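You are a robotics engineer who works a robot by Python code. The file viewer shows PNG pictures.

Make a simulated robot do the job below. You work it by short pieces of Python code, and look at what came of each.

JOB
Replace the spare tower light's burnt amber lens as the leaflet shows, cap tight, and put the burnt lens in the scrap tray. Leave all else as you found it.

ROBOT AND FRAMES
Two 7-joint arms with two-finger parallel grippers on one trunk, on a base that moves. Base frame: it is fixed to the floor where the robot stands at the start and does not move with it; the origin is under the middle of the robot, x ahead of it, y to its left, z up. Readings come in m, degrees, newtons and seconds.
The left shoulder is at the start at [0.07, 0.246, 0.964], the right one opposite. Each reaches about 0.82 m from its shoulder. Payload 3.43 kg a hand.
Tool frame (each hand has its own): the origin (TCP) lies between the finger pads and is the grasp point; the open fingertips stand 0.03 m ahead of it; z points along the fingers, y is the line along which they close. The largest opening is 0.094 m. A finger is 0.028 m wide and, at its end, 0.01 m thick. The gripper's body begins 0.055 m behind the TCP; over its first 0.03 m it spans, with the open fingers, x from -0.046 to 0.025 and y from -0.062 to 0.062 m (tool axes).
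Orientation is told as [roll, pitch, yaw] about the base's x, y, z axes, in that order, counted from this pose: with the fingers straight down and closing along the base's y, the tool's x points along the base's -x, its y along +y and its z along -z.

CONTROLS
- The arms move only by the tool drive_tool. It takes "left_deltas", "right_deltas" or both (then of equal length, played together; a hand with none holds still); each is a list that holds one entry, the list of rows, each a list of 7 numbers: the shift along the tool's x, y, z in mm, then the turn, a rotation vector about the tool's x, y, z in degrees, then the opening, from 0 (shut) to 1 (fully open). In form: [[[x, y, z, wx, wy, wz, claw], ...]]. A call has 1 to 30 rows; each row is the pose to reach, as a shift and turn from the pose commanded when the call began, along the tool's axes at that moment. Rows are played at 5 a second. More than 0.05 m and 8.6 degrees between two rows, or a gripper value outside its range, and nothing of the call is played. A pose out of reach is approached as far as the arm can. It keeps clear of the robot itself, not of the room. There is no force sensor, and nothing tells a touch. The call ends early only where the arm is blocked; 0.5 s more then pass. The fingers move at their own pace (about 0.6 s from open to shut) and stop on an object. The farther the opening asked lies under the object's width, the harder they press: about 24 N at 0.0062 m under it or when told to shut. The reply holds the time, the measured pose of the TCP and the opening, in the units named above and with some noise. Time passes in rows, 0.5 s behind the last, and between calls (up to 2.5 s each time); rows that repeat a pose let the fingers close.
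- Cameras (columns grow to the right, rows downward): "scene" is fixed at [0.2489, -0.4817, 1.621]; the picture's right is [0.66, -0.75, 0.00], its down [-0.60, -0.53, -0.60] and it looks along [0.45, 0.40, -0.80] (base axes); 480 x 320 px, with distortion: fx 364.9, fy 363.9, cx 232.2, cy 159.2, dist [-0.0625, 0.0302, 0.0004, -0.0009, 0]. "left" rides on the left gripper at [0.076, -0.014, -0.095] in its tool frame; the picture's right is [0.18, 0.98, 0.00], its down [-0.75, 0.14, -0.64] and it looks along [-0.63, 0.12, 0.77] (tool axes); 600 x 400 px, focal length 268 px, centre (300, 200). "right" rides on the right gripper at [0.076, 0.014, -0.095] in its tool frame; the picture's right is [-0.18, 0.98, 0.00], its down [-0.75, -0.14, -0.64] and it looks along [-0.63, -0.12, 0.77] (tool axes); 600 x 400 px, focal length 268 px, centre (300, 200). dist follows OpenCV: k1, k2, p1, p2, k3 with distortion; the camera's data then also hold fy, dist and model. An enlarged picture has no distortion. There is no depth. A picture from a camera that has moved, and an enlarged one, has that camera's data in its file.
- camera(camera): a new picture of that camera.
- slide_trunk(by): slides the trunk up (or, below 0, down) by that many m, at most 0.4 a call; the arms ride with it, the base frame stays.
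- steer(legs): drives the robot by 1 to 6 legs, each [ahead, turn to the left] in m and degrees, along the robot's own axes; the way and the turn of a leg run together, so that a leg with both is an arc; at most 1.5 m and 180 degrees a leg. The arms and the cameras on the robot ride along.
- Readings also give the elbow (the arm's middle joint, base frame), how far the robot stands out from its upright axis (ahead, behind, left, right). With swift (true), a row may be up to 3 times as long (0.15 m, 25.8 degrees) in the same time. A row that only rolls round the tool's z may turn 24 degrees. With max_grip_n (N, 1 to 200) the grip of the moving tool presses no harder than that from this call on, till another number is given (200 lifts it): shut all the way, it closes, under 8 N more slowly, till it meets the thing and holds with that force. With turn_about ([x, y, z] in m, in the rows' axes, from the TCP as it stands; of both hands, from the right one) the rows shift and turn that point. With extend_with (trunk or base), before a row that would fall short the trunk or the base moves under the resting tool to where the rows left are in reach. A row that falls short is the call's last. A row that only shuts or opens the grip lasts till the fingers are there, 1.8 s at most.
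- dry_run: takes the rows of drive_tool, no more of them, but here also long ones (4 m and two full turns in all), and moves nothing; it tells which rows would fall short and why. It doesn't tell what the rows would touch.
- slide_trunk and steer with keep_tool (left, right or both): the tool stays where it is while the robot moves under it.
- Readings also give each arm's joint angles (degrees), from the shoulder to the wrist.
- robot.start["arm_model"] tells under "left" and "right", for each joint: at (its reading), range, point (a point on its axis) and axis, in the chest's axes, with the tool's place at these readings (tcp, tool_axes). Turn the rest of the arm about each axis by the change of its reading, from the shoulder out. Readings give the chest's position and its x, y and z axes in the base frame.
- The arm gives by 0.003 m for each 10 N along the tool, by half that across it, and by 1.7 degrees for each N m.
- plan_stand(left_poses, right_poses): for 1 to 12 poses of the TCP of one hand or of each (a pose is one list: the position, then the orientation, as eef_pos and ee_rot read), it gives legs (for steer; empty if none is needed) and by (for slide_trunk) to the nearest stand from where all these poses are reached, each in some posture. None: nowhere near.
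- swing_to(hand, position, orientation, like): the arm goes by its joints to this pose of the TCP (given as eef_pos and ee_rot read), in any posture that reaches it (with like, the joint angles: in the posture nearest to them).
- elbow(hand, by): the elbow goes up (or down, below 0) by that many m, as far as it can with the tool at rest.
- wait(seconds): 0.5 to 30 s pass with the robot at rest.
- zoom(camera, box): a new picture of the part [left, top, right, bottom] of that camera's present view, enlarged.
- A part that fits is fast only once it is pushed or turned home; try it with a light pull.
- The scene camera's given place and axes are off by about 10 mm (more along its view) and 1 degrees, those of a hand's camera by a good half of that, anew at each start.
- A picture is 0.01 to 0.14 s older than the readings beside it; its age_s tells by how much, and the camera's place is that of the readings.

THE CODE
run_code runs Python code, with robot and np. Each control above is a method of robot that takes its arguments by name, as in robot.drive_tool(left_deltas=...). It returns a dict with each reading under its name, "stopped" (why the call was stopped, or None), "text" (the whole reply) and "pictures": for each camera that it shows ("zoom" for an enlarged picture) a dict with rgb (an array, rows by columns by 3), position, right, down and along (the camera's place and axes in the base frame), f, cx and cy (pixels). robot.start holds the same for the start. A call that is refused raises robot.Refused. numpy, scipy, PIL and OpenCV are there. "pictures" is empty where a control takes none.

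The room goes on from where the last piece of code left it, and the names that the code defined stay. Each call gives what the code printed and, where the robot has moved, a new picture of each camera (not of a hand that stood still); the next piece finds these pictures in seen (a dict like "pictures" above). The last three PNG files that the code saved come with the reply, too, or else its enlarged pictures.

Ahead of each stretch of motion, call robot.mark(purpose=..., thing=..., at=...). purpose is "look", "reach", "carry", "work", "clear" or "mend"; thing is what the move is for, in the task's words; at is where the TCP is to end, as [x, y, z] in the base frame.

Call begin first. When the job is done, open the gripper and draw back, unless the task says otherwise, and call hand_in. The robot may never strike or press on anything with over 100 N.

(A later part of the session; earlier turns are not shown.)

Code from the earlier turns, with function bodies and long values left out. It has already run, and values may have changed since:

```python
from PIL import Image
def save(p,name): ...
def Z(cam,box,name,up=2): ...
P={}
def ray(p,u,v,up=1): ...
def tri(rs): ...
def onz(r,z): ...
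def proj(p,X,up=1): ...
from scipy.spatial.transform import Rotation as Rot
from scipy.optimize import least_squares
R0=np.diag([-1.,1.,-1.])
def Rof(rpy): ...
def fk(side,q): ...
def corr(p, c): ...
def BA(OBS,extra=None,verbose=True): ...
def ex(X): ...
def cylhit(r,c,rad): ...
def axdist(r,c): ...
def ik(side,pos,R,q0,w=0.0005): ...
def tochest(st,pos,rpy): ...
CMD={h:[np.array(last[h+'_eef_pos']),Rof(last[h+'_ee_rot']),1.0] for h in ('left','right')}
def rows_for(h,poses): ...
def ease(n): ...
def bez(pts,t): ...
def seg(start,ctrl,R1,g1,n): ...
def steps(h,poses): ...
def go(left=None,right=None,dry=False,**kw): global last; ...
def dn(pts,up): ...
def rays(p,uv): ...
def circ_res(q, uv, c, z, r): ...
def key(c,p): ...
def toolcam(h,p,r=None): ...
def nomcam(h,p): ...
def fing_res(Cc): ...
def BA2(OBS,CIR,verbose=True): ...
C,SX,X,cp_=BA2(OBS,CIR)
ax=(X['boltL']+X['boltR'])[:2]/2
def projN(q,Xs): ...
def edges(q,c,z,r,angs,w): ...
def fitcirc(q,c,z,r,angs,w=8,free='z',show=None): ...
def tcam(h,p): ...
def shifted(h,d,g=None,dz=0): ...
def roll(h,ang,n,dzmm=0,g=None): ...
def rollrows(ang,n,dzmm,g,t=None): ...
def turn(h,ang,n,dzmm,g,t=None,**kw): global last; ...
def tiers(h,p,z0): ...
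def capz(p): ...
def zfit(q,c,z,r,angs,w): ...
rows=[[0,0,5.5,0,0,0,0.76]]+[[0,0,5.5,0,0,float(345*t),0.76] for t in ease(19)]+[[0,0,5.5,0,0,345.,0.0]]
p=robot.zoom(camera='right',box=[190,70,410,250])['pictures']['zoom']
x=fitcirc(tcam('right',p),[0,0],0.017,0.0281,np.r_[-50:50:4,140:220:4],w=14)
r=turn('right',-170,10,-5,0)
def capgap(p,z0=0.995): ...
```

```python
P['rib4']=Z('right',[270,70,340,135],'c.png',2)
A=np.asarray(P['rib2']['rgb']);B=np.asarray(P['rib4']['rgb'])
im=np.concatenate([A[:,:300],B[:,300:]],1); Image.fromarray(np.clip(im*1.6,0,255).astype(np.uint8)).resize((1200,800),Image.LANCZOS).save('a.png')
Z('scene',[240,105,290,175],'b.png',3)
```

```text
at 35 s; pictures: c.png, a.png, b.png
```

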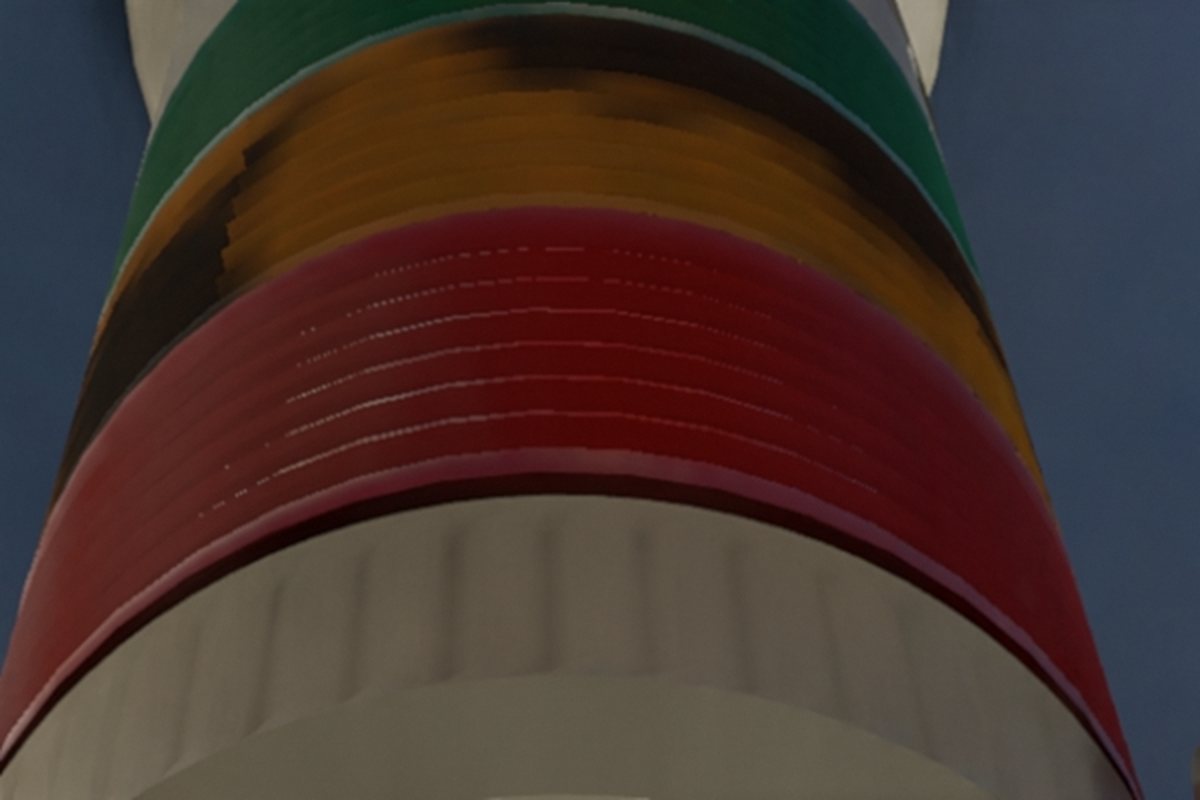

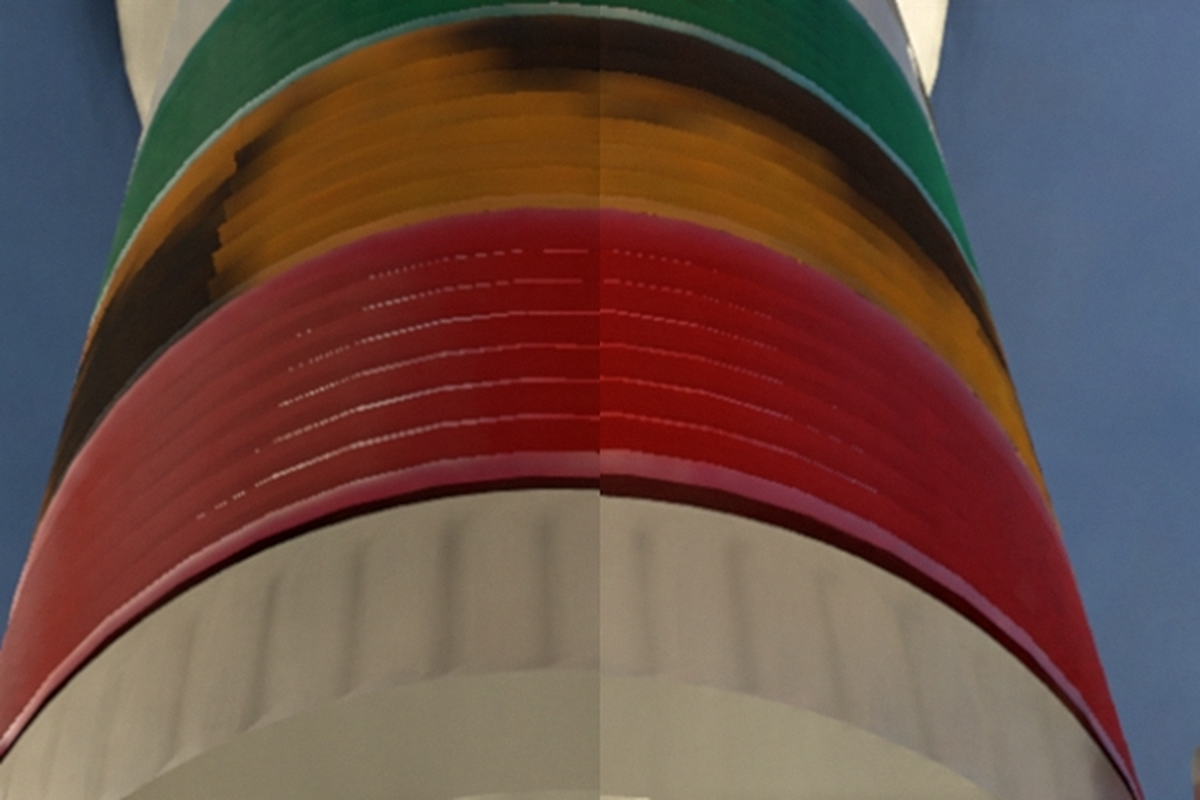

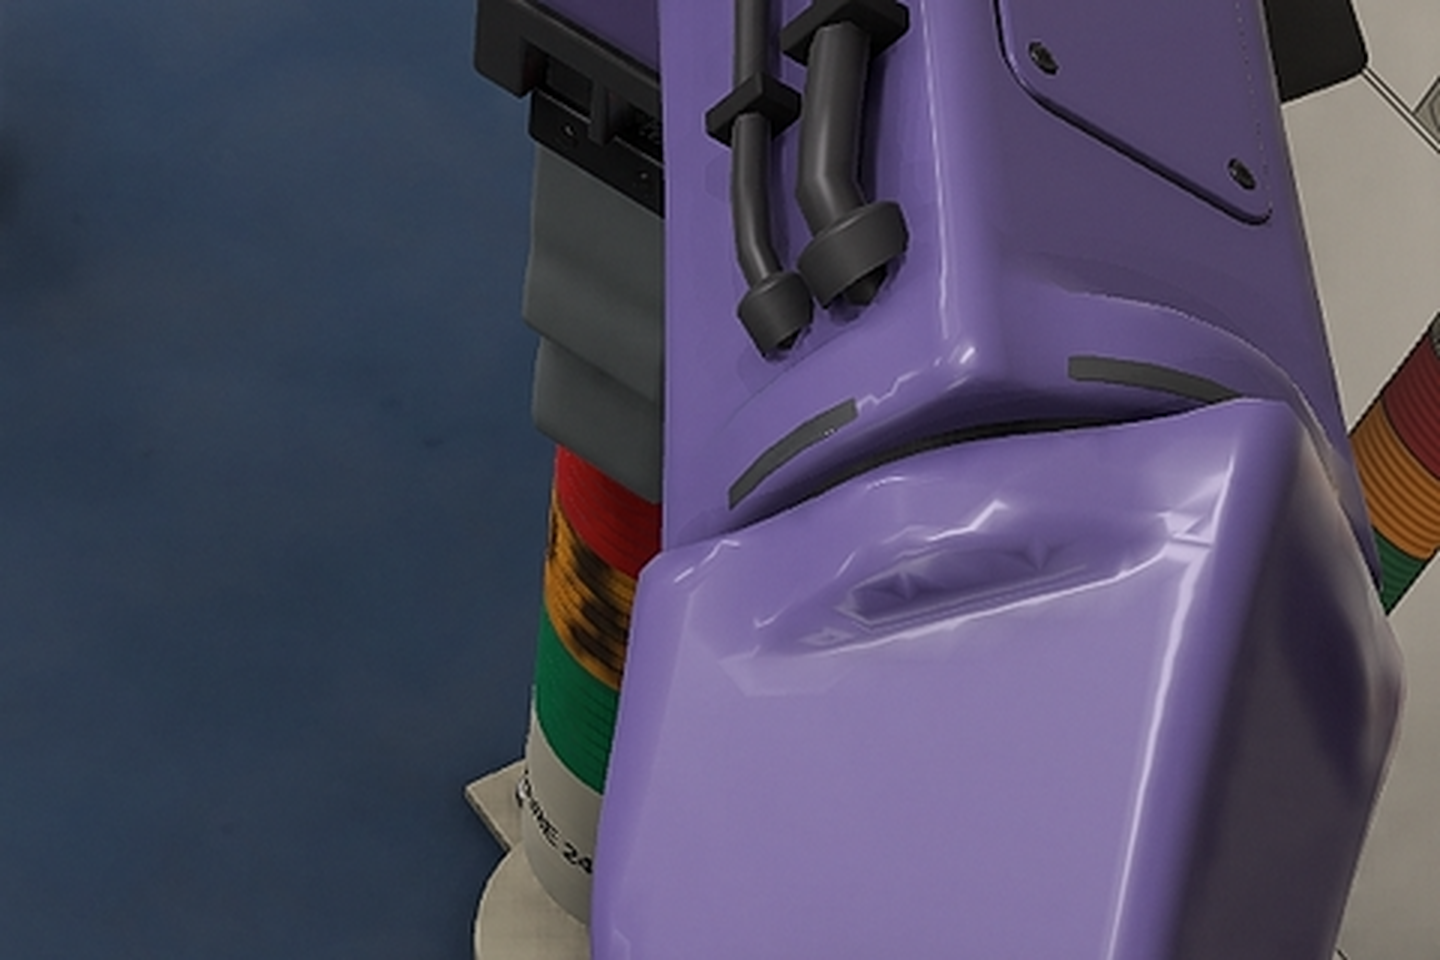

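```python
r=turn('right',-175,10,-1,0); print(CMD['right'][0])
P['r16']=robot.zoom(camera='right',box=[190,70,410,250])['pictures']['zoom']
print(fitcirc(tcam('right',P['r16']),[0,0],0.018,0.0281,np.r_[-50:50:4,140:220:4],w=14))
P['l14']=Z('left',[180,125,290,255],'b.png'); capgap(P['l14'],0.997)
P['rib5']=Z('right',[270,70,340,135],'c.png',2)
```

```text
time_s: 37.2
left_eef_pos: [0.7021, 0.0362, 1.1503]
left_ee_rot: [0.3, 0.0, -54.8]
left_gripper_width: 0.0941
left_joint angles: [170.0, 54.2, 44.1, 109.6, 0.3, -128.1, 57.5]
left_elbow: [0.556, 0.3232, 1.2507]
right_eef_pos: [0.7331, -0.1755, 1.0166]
right_ee_rot: [-0.2, 0.0, -93.1]
right_gripper_width: 0.0549
right_joint angles: [89.6, -5.8, 115.5, 65.6, -41.0, -148.4, -161.9]
right_elbow: [0.4888, -0.3715, 1.0811]
right joints allow a turn about the tool's z of: [320.0, -20.0]
trunk travel left (down, up): [-0.653, 0.187]
robot x, y, heading: [0.2497, -0.0536, -24.4]
stands out: [0.555, 0.272, 0.55, 0.309]
chest position: [0.247, -0.0526, 1.0699]
chest axes: [[0.9103, -0.414, -0.0005], [0.414, 0.9103, -0.001], [0.0009, 0.0007, 1.0]]
[ 0.7321 -0.1766  1.0171]
(array([-0.0011, -0.0001,  0.0187,  0.0281]), 45, 0.004)
[115.41 115.05  64.33  31.39   0.  ]
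at 37 s; pictures: scene, right, b.png, c.png
```

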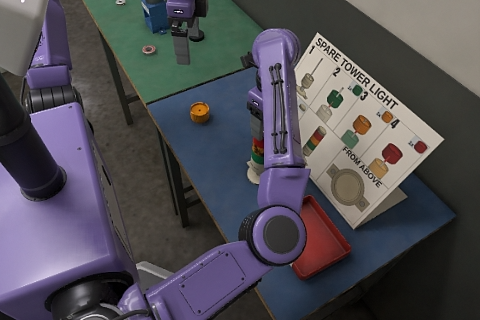

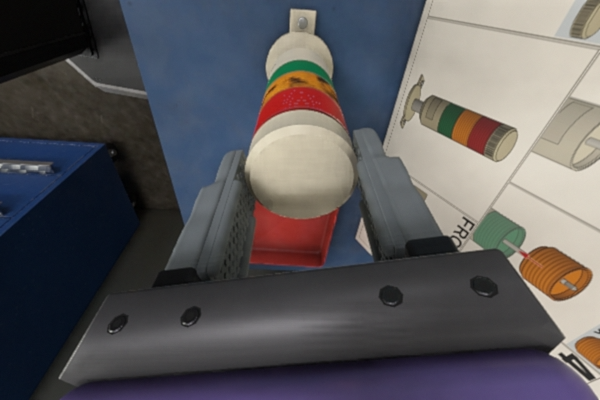

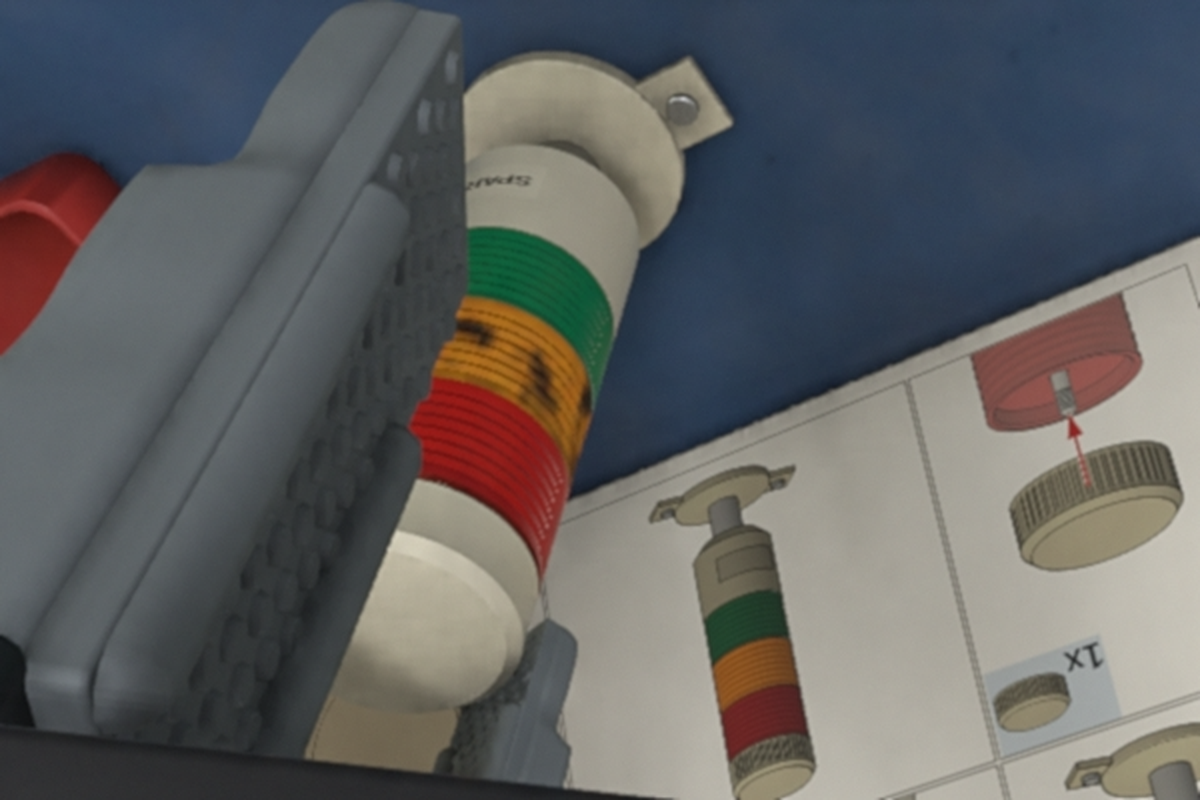

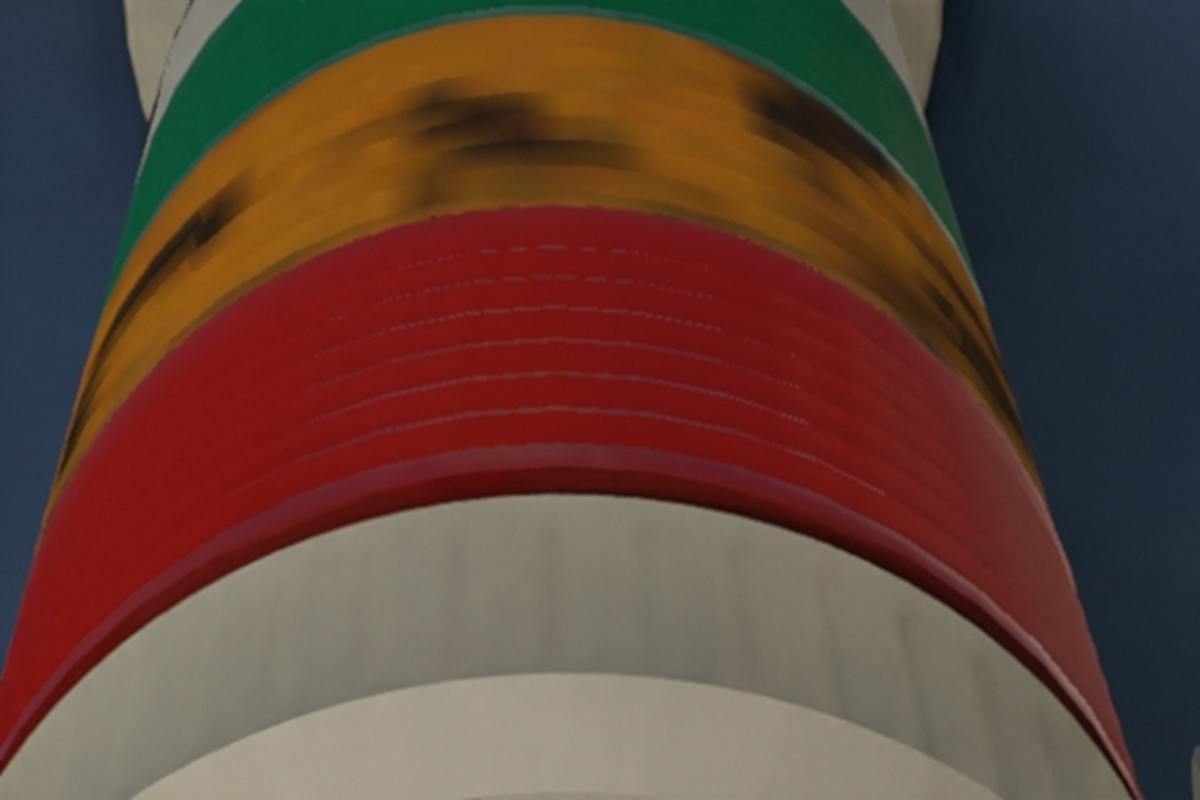

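```python
rows=[[0,0,6.,0,0,0,0.76]]+[[0,0,6.,0,0,float(345*t),0.76] for t in ease(19)]+[[0,0,6.,0,0,345.,0.0]]
r=robot.drive_tool(right_deltas=[rows]); last=r; CMD['right']=shifted('right',[0,0,6],0,345); print(r['right_eef_pos'],r['right_gripper_width'],r['stopped'],CMD['right'][0])
p=robot.zoom(camera='right',box=[190,70,410,250])['pictures']['zoom']
x=fitcirc(tcam('right',p),[0,0],0.017,0.0281,np.r_[-50:50:4,140:220:4],w=14); print(x)
capgap(robot.zoom(camera='left',box=[180,125,290,255])['pictures']['zoom'],0.996)
assert r['stopped'] is None and 0.053<r['right_gripper_width']<0.057
r=turn('right',-170,10,-5,0); print(CMD['right'][0])
P['r17']=robot.zoom(camera='right',box=[190,70,410,250])['pictures']['zoom']
print(fitcirc(tcam('right',P['r17']),[0,0],0.017,0.0281,np.r_[-50:50:4,140:220:4],w=14))
P['l15']=Z('left',[180,125,290,255],'b.png'); capgap(P['l15'],0.998)
P['rib6']=Z('right',[270,70,340,135],'c.png',2)
```

```text
[0.7331, -0.1752, 1.0162] 0.0548 None [ 0.7321 -0.1766  1.0111]
(array([-0.0013, -0.0001,  0.0183,  0.0281]), 42, 0.004)
[115.21 114.97  64.14  31.45   0.  ]
time_s: 45.0
left_eef_pos: [0.7009, 0.0368, 1.1496]
left_ee_rot: [0.3, 0.0, -54.8]
left_gripper_width: 0.0941
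left_joint angles: [169.8, 54.5, 44.1, 110.0, -0.2, -127.8, 57.5]
left_elbow: [0.5533, 0.323, 1.2498]
right_eef_pos: [0.7331, -0.1751, 1.0167]
right_ee_rot: [-0.1, -0.1, 92.3]
right_gripper_width: 0.0548
right_joint angles: [113.2, -2.0, 82.0, 65.8, -28.8, -111.9, -13.6]
right_elbow: [0.4644, -0.3799, 1.1798]
right joints allow a turn about the tool's z of: [170.0, -190.0]
trunk travel left (down, up): [-0.653, 0.187]
robot x, y, heading: [0.2497, -0.0536, -24.3]
stands out: [0.55, 0.272, 0.55, 0.309]
chest position: [0.2462, -0.0516, 1.0722]
chest axes: [[0.9104, -0.4138, -0.0002], [0.4138, 0.9104, -0.0008], [0.0005, 0.0006, 1.0]]
[ 0.7321 -0.1766  1.0161]
(array([-0.0014, -0.0001,  0.0184,  0.0281]), 42, 0.011)
[114.99 114.96  60.2   31.17   0.  ]
at 45 s; pictures: scene, right, b.png, c.png
```

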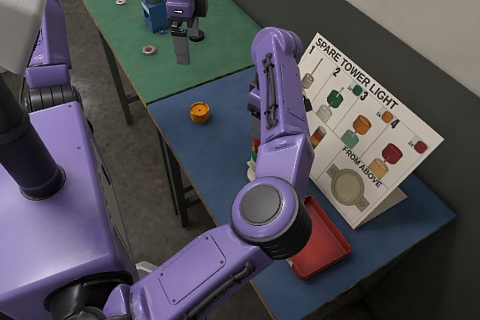

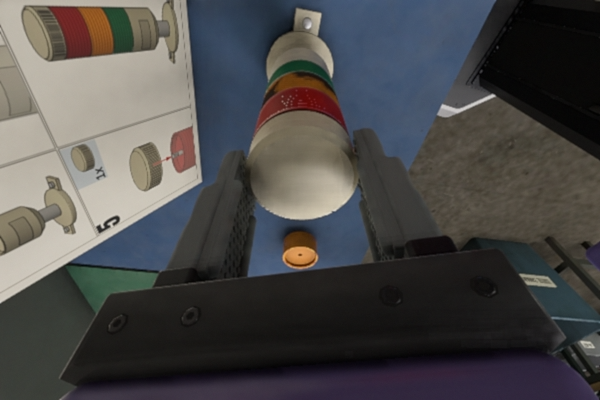

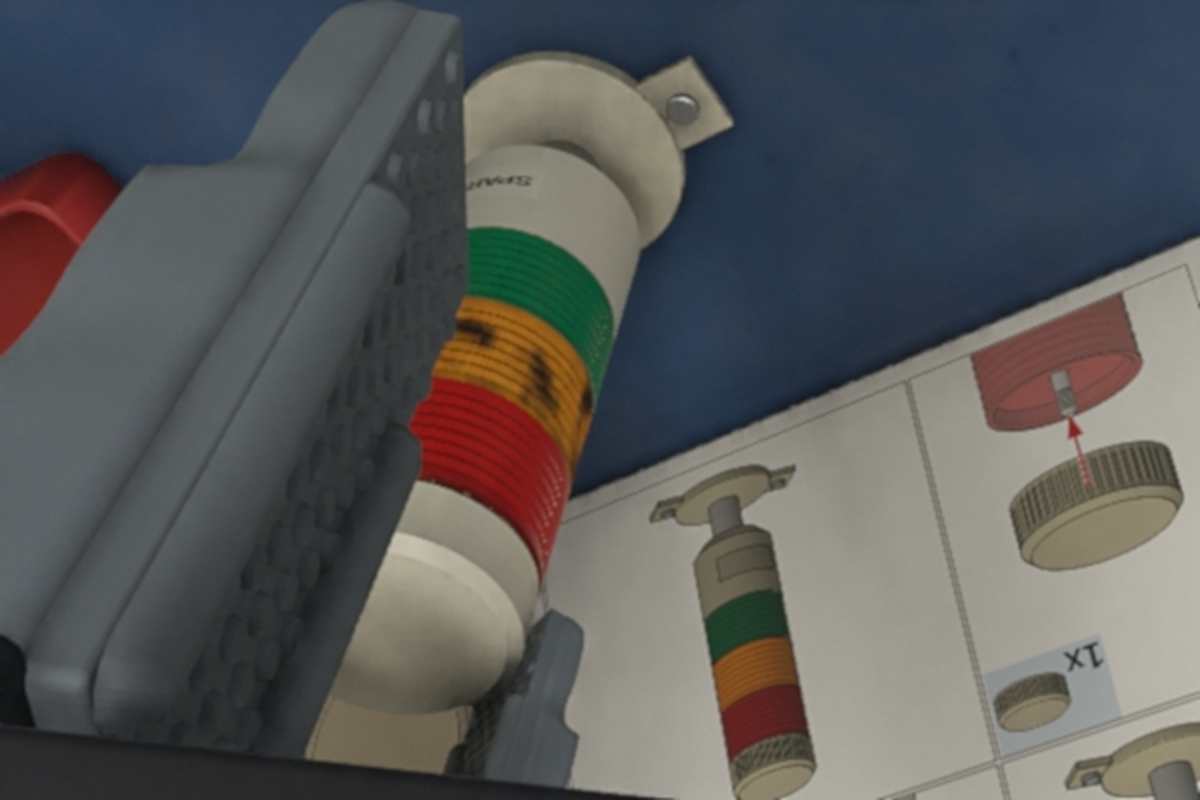

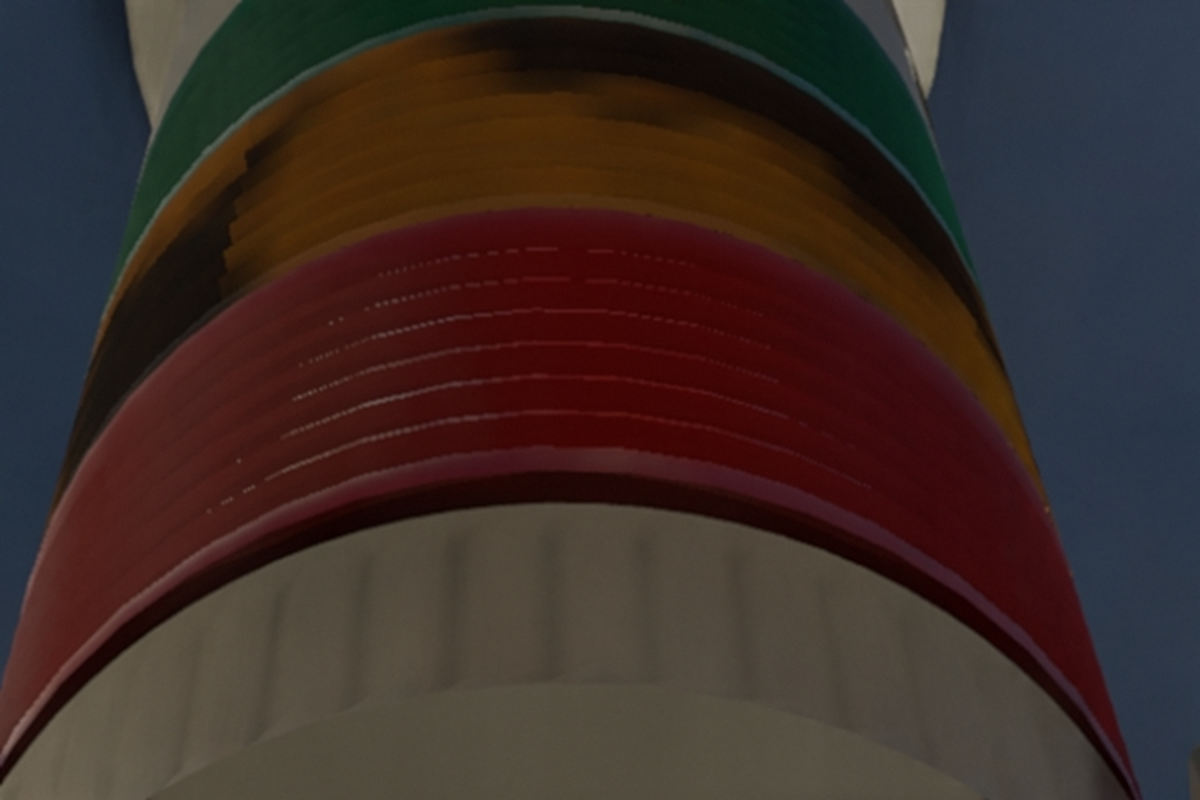

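```python
r=turn('right',-175,10,-0.5,0); print(CMD['right'][0])
P['r18']=robot.zoom(camera='right',box=[190,70,410,250])['pictures']['zoom']
print(fitcirc(tcam('right',P['r18']),[0,0],0.018,0.0281,np.r_[-50:50:4,140:220:4],w=14))
P['l16']=Z('left',[180,125,290,255],'b.png'); capgap(P['l16'],0.997)
P['rib7']=Z('right',[270,70,340,135],'c.png',2)
```

```text
time_s: 47.5
left_eef_pos: [0.7, 0.0371, 1.1511]
left_ee_rot: [0.3, 0.0, -54.8]
left_gripper_width: 0.0941
left_joint angles: [169.9, 54.4, 44.1, 109.9, -0.1, -127.9, 57.5]
left_elbow: [0.5515, 0.3224, 1.2473]
right_eef_pos: [0.7325, -0.1755, 1.0159]
right_ee_rot: [-0.1, 0.1, -93.2]
right_gripper_width: 0.0548
right_joint angles: [90.4, -5.6, 114.2, 65.2, -41.3, -146.3, -163.5]
right_elbow: [0.4898, -0.3743, 1.0839]
right joints allow a turn about the tool's z of: [320.0, -20.0]
trunk travel left (down, up): [-0.653, 0.187]
robot x, y, heading: [0.2497, -0.0536, -24.4]
stands out: [0.555, 0.272, 0.55, 0.309]
chest position: [0.2457, -0.0513, 1.0723]
chest axes: [[0.9103, -0.414, 0.0004], [0.414, 0.9103, -0.0006], [-0.0001, 0.0007, 1.0]]
[ 0.7321 -0.1766  1.0166]
(array([-0.0013, -0.0002,  0.0184,  0.0281]), 45, 0.004)
[115.53 115.11  63.85  31.12   0.  ]
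at 47 s; pictures: scene, right, b.png, c.png
```

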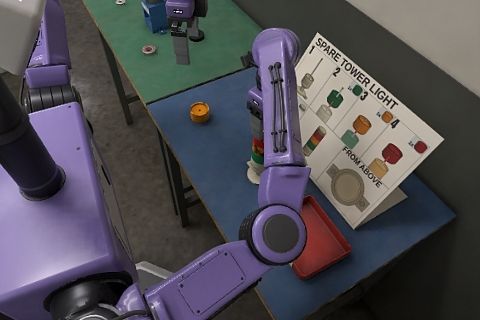

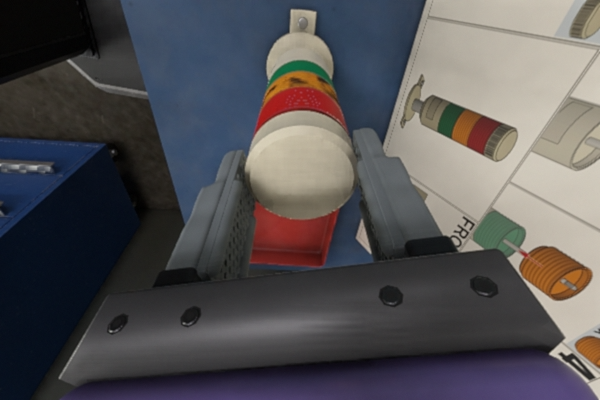

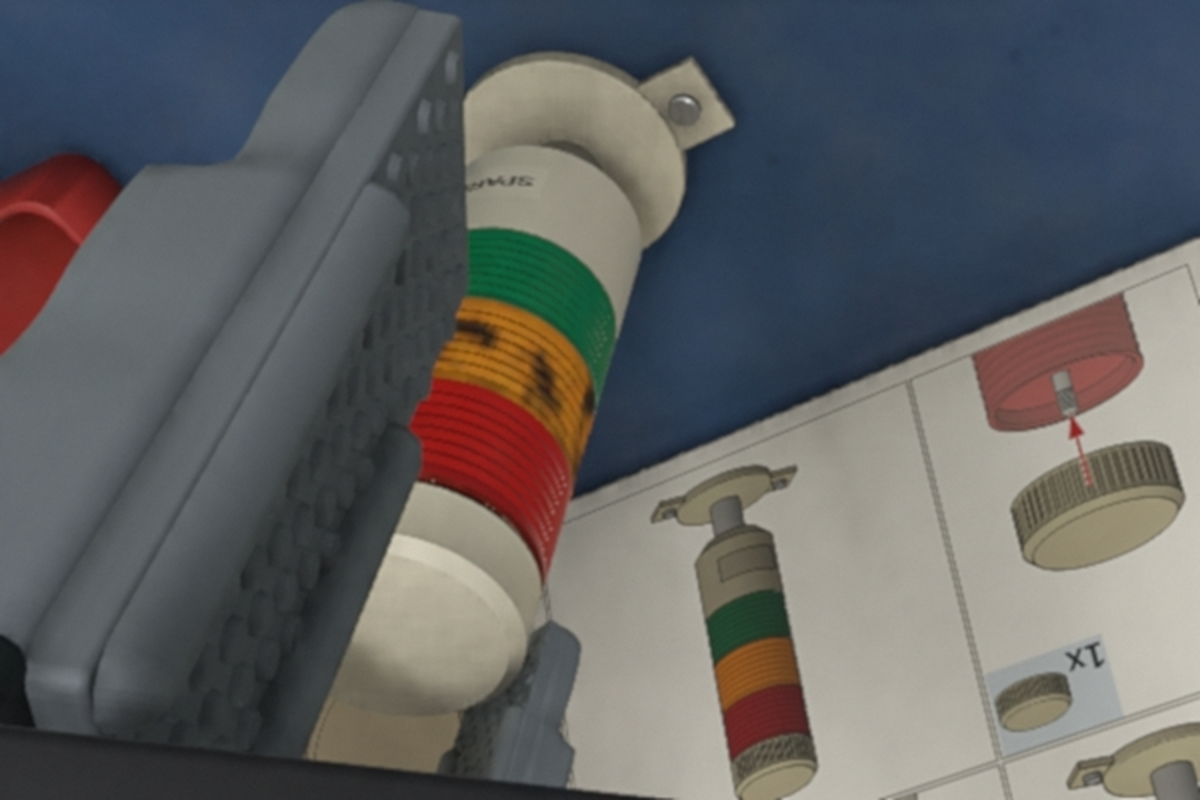

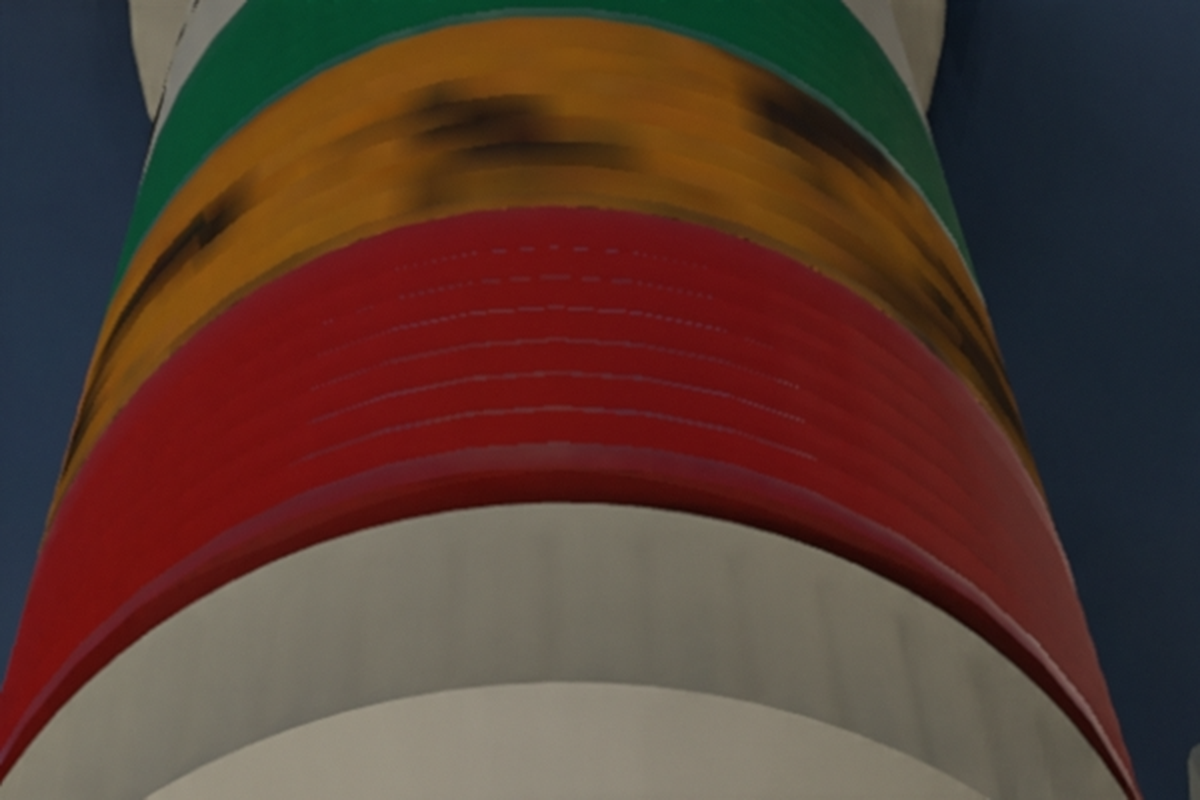

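```python
TOT=1405
def gap():
    p=robot.zoom(camera='right',box=[270,70,340,135])['pictures']['zoom']; return p
def stroke(down,up):
    global last,TOT
    rows=[[0,0,down,0,0,0,0.76]]+[[0,0,down,0,0,float(345*t),0.76] for t in ease(18)]+[[0,0,down,0,0,345.,0.0]]
    r=robot.drive_tool(right_deltas=[rows]); last=r; CMD['right']=shifted('right',[0,0,down],0,345); print(r['right_eef_pos'],r['right_gripper_width'],r['stopped'],CMD['right'][0])
    p=robot.zoom(camera='right',box=[190,70,410,250])['pictures']['zoom']
    print(fitcirc(tcam('right',p),[0,0],0.017,0.0281,np.r_[-50:50:4,140:220:4],w=14))
    assert r['stopped'] is None and 0.053<r['right_gripper_width']<0.057
    t=ease(18); rows=[[0,0,float(-up*min(1,.25*k+.8*min(1,4*k))),0,0,float(-345*k),0.] for k in t]
    r=robot.drive_tool(right_deltas=[rows]); last=r; CMD['right']=shifted('right',[0,0,-up],0,-345); TOT+=345
    print(TOT,r['right_eef_pos'],r['right_ee_rot'],r['right_gripper_width'],r['stopped'],CMD['right'][0],r['right_joint angles'])
    p=robot.zoom(camera='right',box=[190,70,410,250])['pictures']['zoom']
    print(fitcirc(tcam('right',p),[0,0],0.017,0.0281,np.r_[-50:50:4,140:220:4],w=14))
    Z('left',[180,125,290,255],'b.png'); Z('right',[270,70,340,135],'c.png',2)
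stroke(6.,5.5)
```

```text
[0.7332, -0.1751, 1.0138] 0.0552 None [ 0.7321 -0.1766  1.0106]
(array([-0.0006, -0.0002,  0.0155,  0.0281]), 41, 0.018)
1750 [0.7341, -0.1755, 1.017] [-0.2, 0.1, -93.0] 0.0552 None [ 0.7321 -0.1766  1.0161] [88.6, -6.6, 117.3, 65.0, -40.6, -151.5, -160.0]
(array([-0.0006, -0.0001,  0.0155,  0.0281]), 44, 0.001)
at 57 s; pictures: scene, b.png, c.png
```

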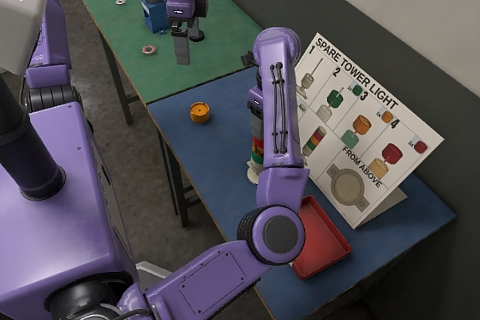

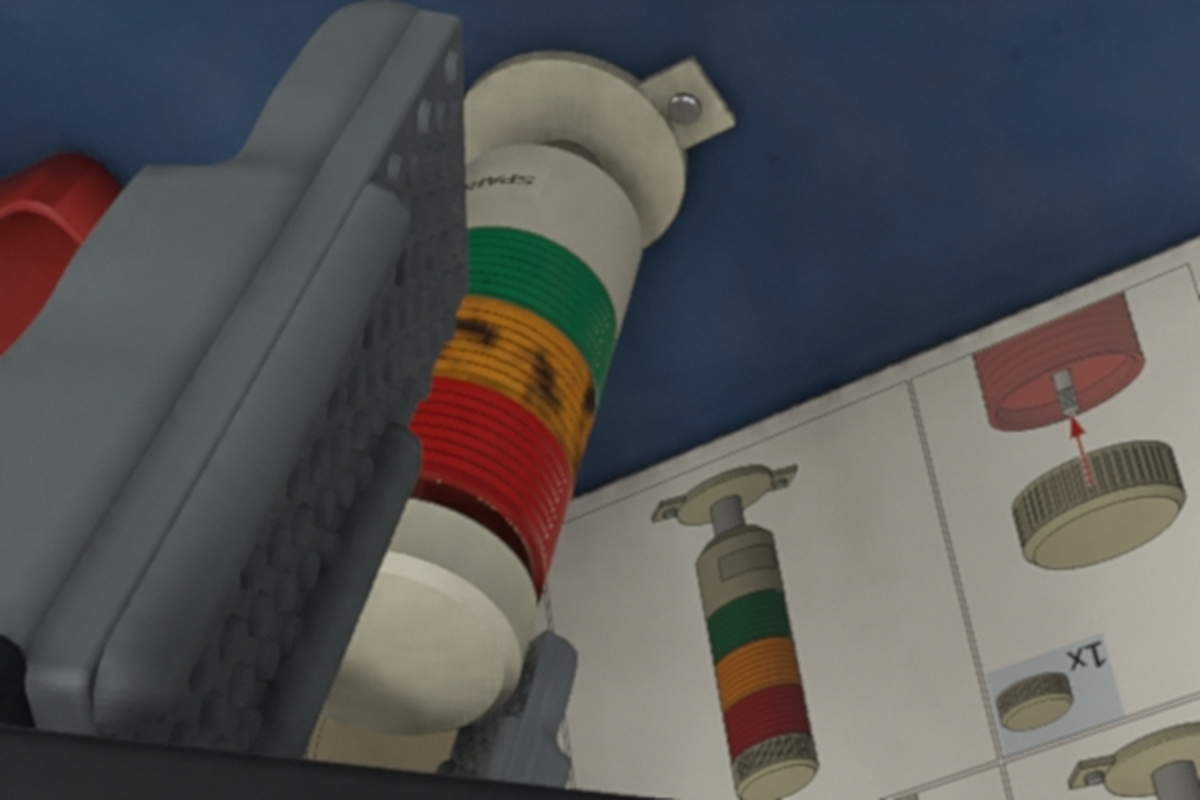

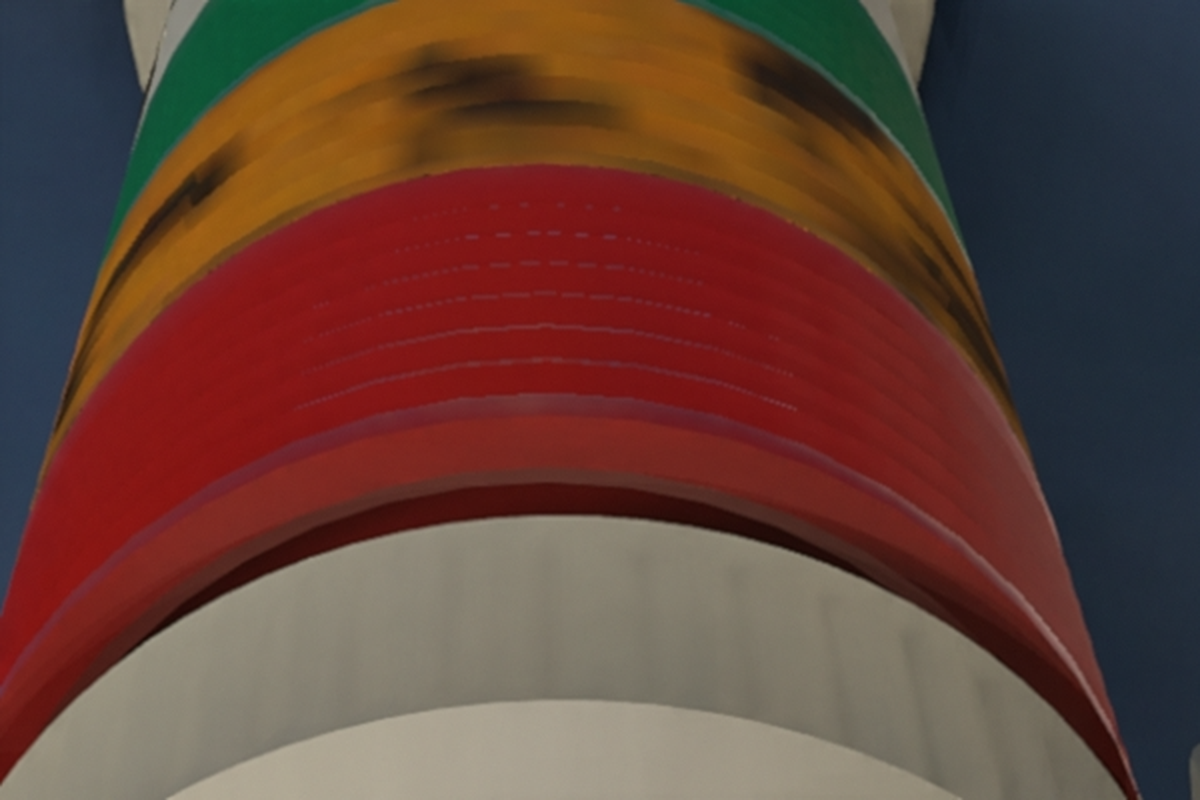

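```python
sr=robot.camera(camera='right')['pictures']['right']; save(sr,'a.png')
q=corr(sr,C['right'])
for z in (0.5,0.7,0.9): print('chest corner',z,onz(ray(q,107,143),z))
CAPFREE=[CMD['right'][0].copy(),CMD['right'][1].copy()]
print('cmd R',CMD['right'][0],Rot.from_matrix(CMD['right'][1]@R0).as_euler('xyz',degrees=True))
# resync the left command with its readings
CMD['left']=[np.array([0.7005,0.0353,1.1506]),Rof([0.3,0,-54.8]),1.0]
p0=CMD['right'][0]
Rp=[[p0+[0,0,d],CMD['right'][1],0.] for d in (0.008,0.022,0.04)]
Rp+=seg(Rp[-1],[p0+[0,0,0.09],[0.60,-0.36,1.12],[0.52,-0.47,1.10]],Rof([0,0,-150]),0.,12)
Lp=[CMD['left']]*7+seg(CMD['left'],[[0.725,-0.12,1.12],[ax[0],ax[1],1.055]],Rof([0,0,-55]),0.85,9)
print([round(float(np.linalg.norm(a[0][:2]-b[0][:2])),3) for a,b in zip(Lp,Rp+[Rp[-1]]*3)])
go(Lp,Rp,dry=True)
```

```text
chest corner 0.5 [ 0.2058 -0.3036  0.5   ]
chest corner 0.7 [ 0.3847 -0.2376  0.7   ]
chest corner 0.9 [ 0.5636 -0.1716  0.9   ]
cmd R [ 0.7321 -0.1766  1.0161] [  0.   0. -93.]
[0.214, 0.214, 0.214, 0.215, 0.221, 0.233, 0.254, 0.261, 0.271, 0.286, 0.303, 0.323, 0.342, 0.358, 0.369, 0.363]
{'left': (np.float64(0.03452669560933397), np.float64(0.04995343632729153)), 'right': (np.float64(0.04813002937830847), np.float64(5.904513888888886))}
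every row is in reach
at 57 s; pictures: scene, a.png
```

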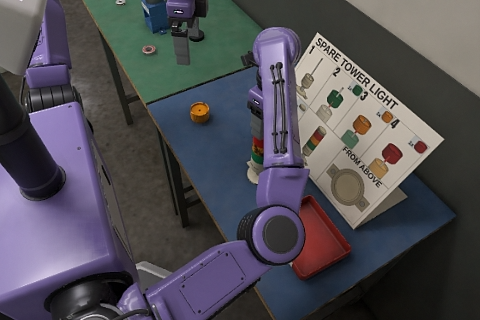

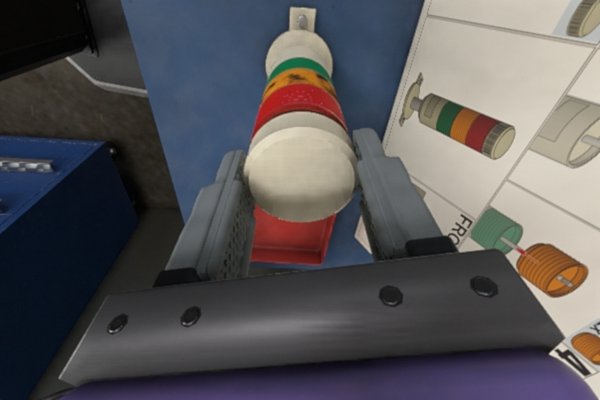

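```python
robot.mark(purpose='carry',thing='cap (off the tower; left hand reaches for the red lens)',at=[0.52,-0.47,1.10])
r=go(Lp,Rp); print(r['text'])
P['l17']=robot.zoom(camera='left',box=[210,20,390,200])['pictures']['zoom']
print(fitcirc(tcam('left',P['l17']),[0,0],0.079,0.0278,np.r_[100:260:4,-60:60:6],w=14,show='a.png'))
P['s7']=Z('scene',[240,105,290,175],'b.png',3)
```

```text
left cmd [ 0.7336 -0.1768  1.055 ] got [0.7312, -0.1752, 1.0559] [0.1, -0.2, -55.0] w 0.0801 q [135.3, 24.6, 60.7, 90.6, -18.0, -102.0, 54.2]
right cmd [ 0.52 -0.47  1.1 ] got [0.5231, -0.469, 1.1028] [-0.2, 0.4, -149.8] w 0.0552 q [119.9, 61.5, 92.3, 107.9, -7.6, -146.0, -124.6]
t 60.8 stopped None chest [0.246, -0.0536, 1.0728]
time_s: 60.8
left_eef_pos: [0.7312, -0.1752, 1.0559]
left_ee_rot: [0.1, -0.2, -55.0]
left_gripper_width: 0.0801
left_joint angles: [135.3, 24.6, 60.7, 90.6, -18.0, -102.0, 54.2]
left_elbow: [0.6358, 0.1465, 1.2532]
right_eef_pos: [0.5231, -0.469, 1.1028]
right_ee_rot: [-0.2, 0.4, -149.8]
right_gripper_width: 0.0552
right_joint angles: [119.9, 61.5, 92.3, 107.9, -7.6, -146.0, -124.6]
right_elbow: [0.2393, -0.5826, 1.1599]
left joints allow a turn about the tool's z of: [280.0, -160.0]
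right joints allow a turn about the tool's z of: [340.0, -60.0]
trunk travel left (down, up): [-0.653, 0.187]
robot x, y, heading: [0.2497, -0.0536, -24.4]
stands out: [0.547, 0.272, 0.42, 0.555]
chest position: [0.246, -0.0536, 1.0728]
chest axes: [[0.9103, -0.414, -0.0001], [0.414, 0.9103, 0.0003], [-0.0001, -0.0003, 1.0]]
(array([-0.004 ,  0.0014,  0.0861,  0.0278]), 44, 0.171)
at 61 s; pictures: scene, right, left, a.png, b.png
```

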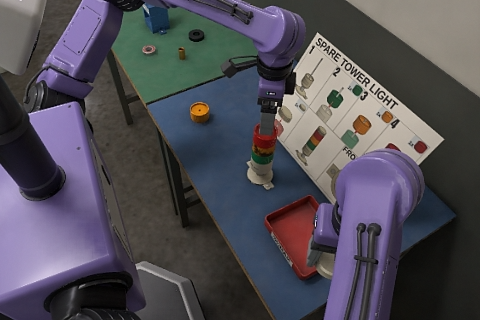

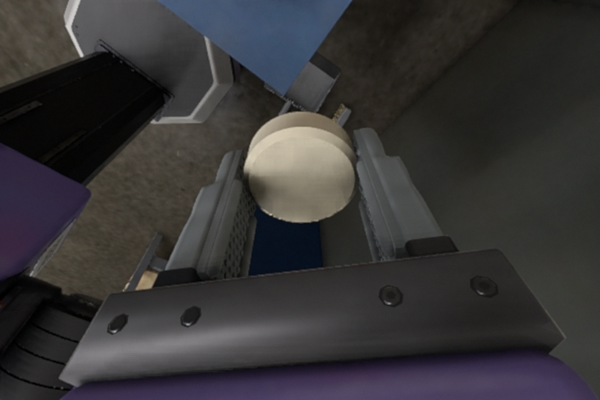

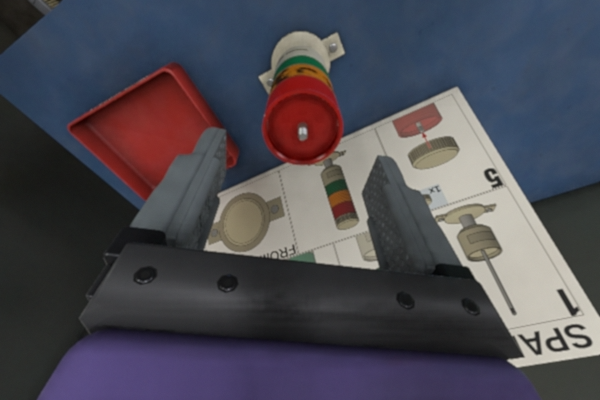

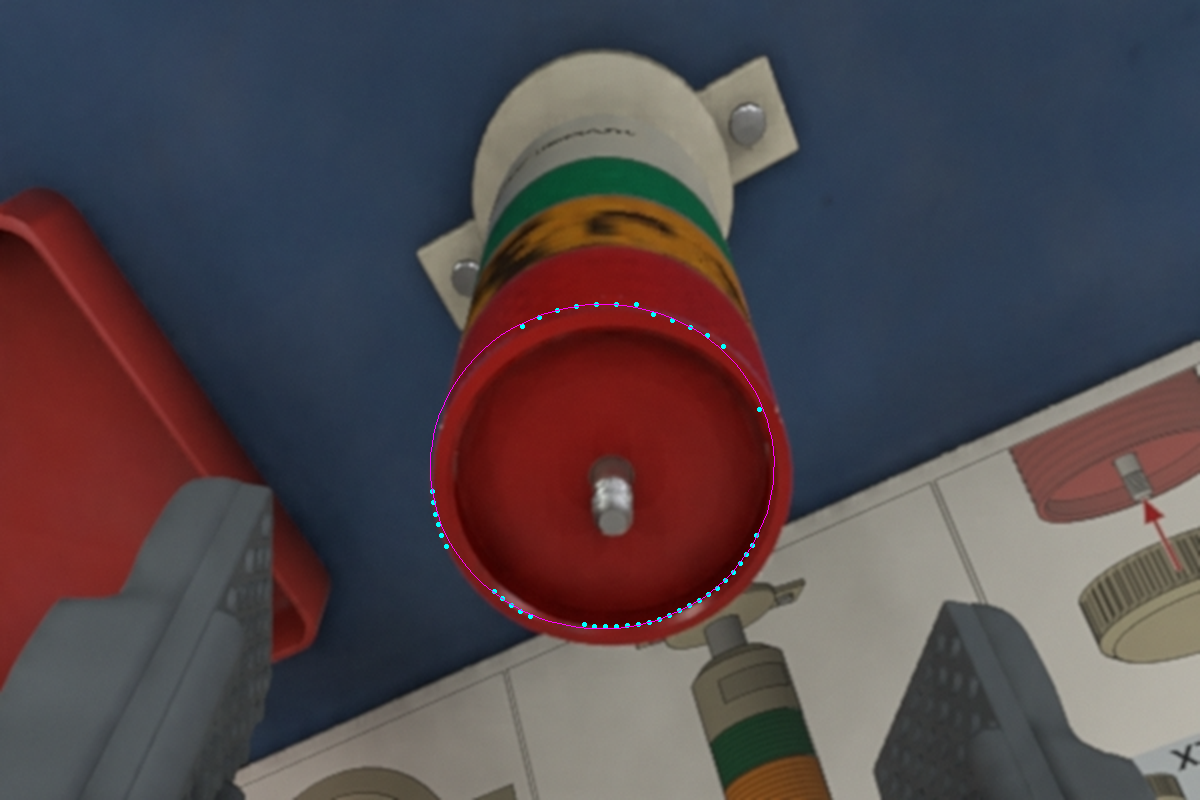

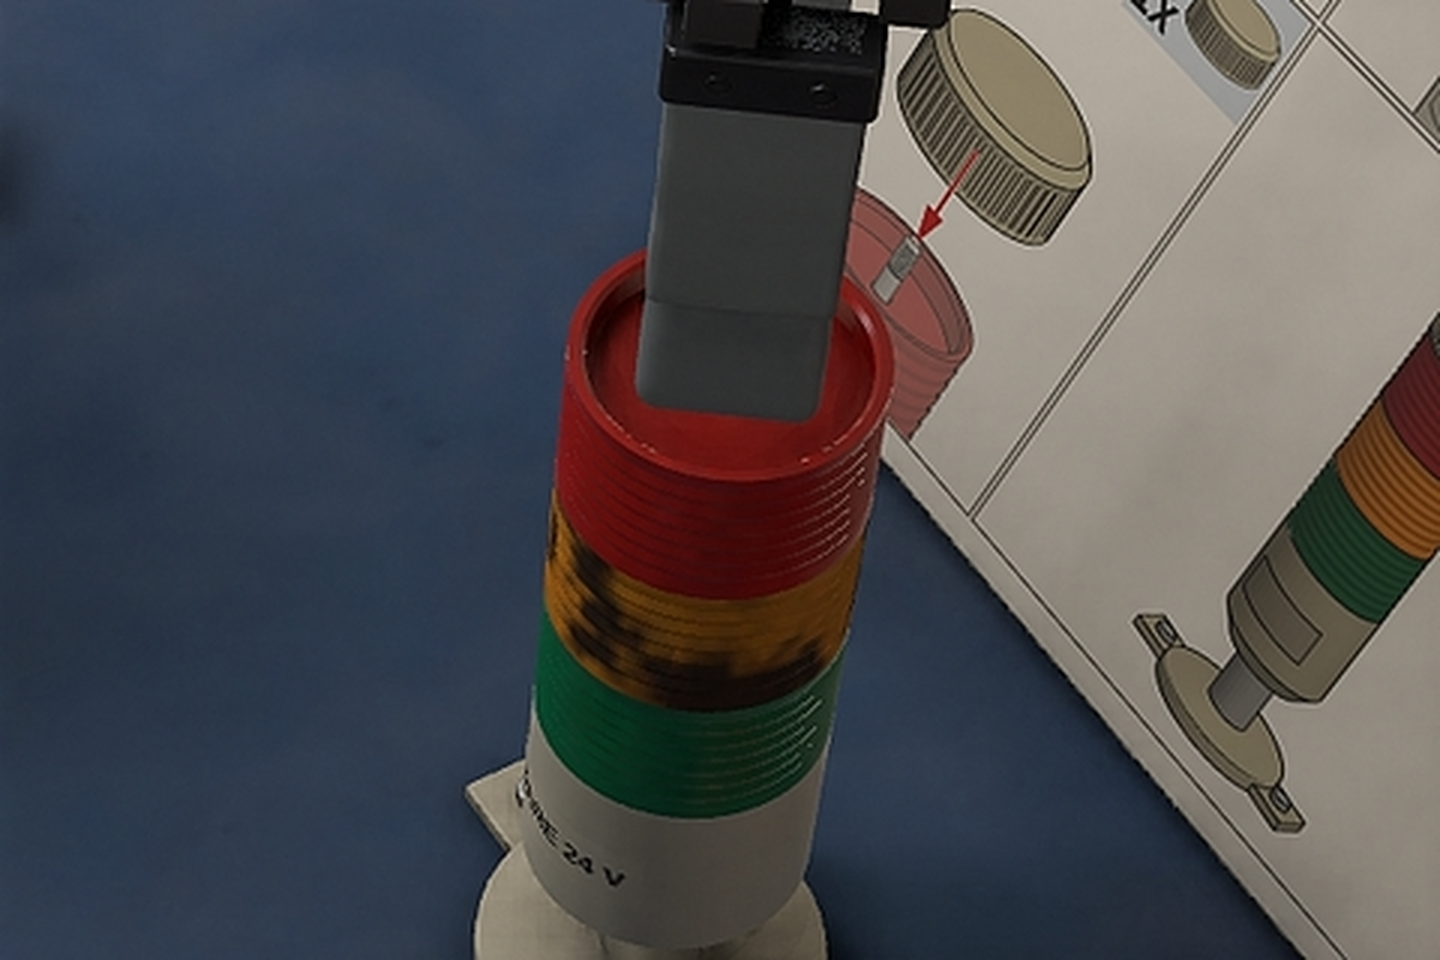

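```python
def chroma(p):
    im=np.asarray(p['rgb'],float); s=im.sum(2,keepdims=True)+30
    q=dict(p); q['rgb']=np.clip(im/s*330,0,255); return q
q=chroma(tcam('left',P['l17']))
print(fitcirc(q,[-0.003,0.002],0.079,0.028,np.r_[85:275:3],w=8,show='a.png'))
for z in (0.111,0.143,0.175):
    print(z,fitcirc(q,[-0.003,0.002],z,0.028,np.r_[-65:50:3],w=6,free=''))
P['l18']=Z('left',[280,105,325,150],'b.png')
print('expected',Rof(last['left_ee_rot']).T@(np.array([*ax,0.9761])-last['left_eef_pos']))
```

```text
(array([-0.0026,  0.0024,  0.0791,  0.028 ]), 64, 0.082)
0.111 (array([-0.0026,  0.0024,  0.111 ,  0.028 ]), 37, 0.072)
0.143 (array([-0.0019,  0.0023,  0.143 ,  0.028 ]), 39, 0.009)
0.175 (array([-0.0028,  0.0023,  0.175 ,  0.028 ]), 39, 0.093)
expected [-0.0024  0.0009  0.0798]
at 61 s; pictures: a.png, b.png
```

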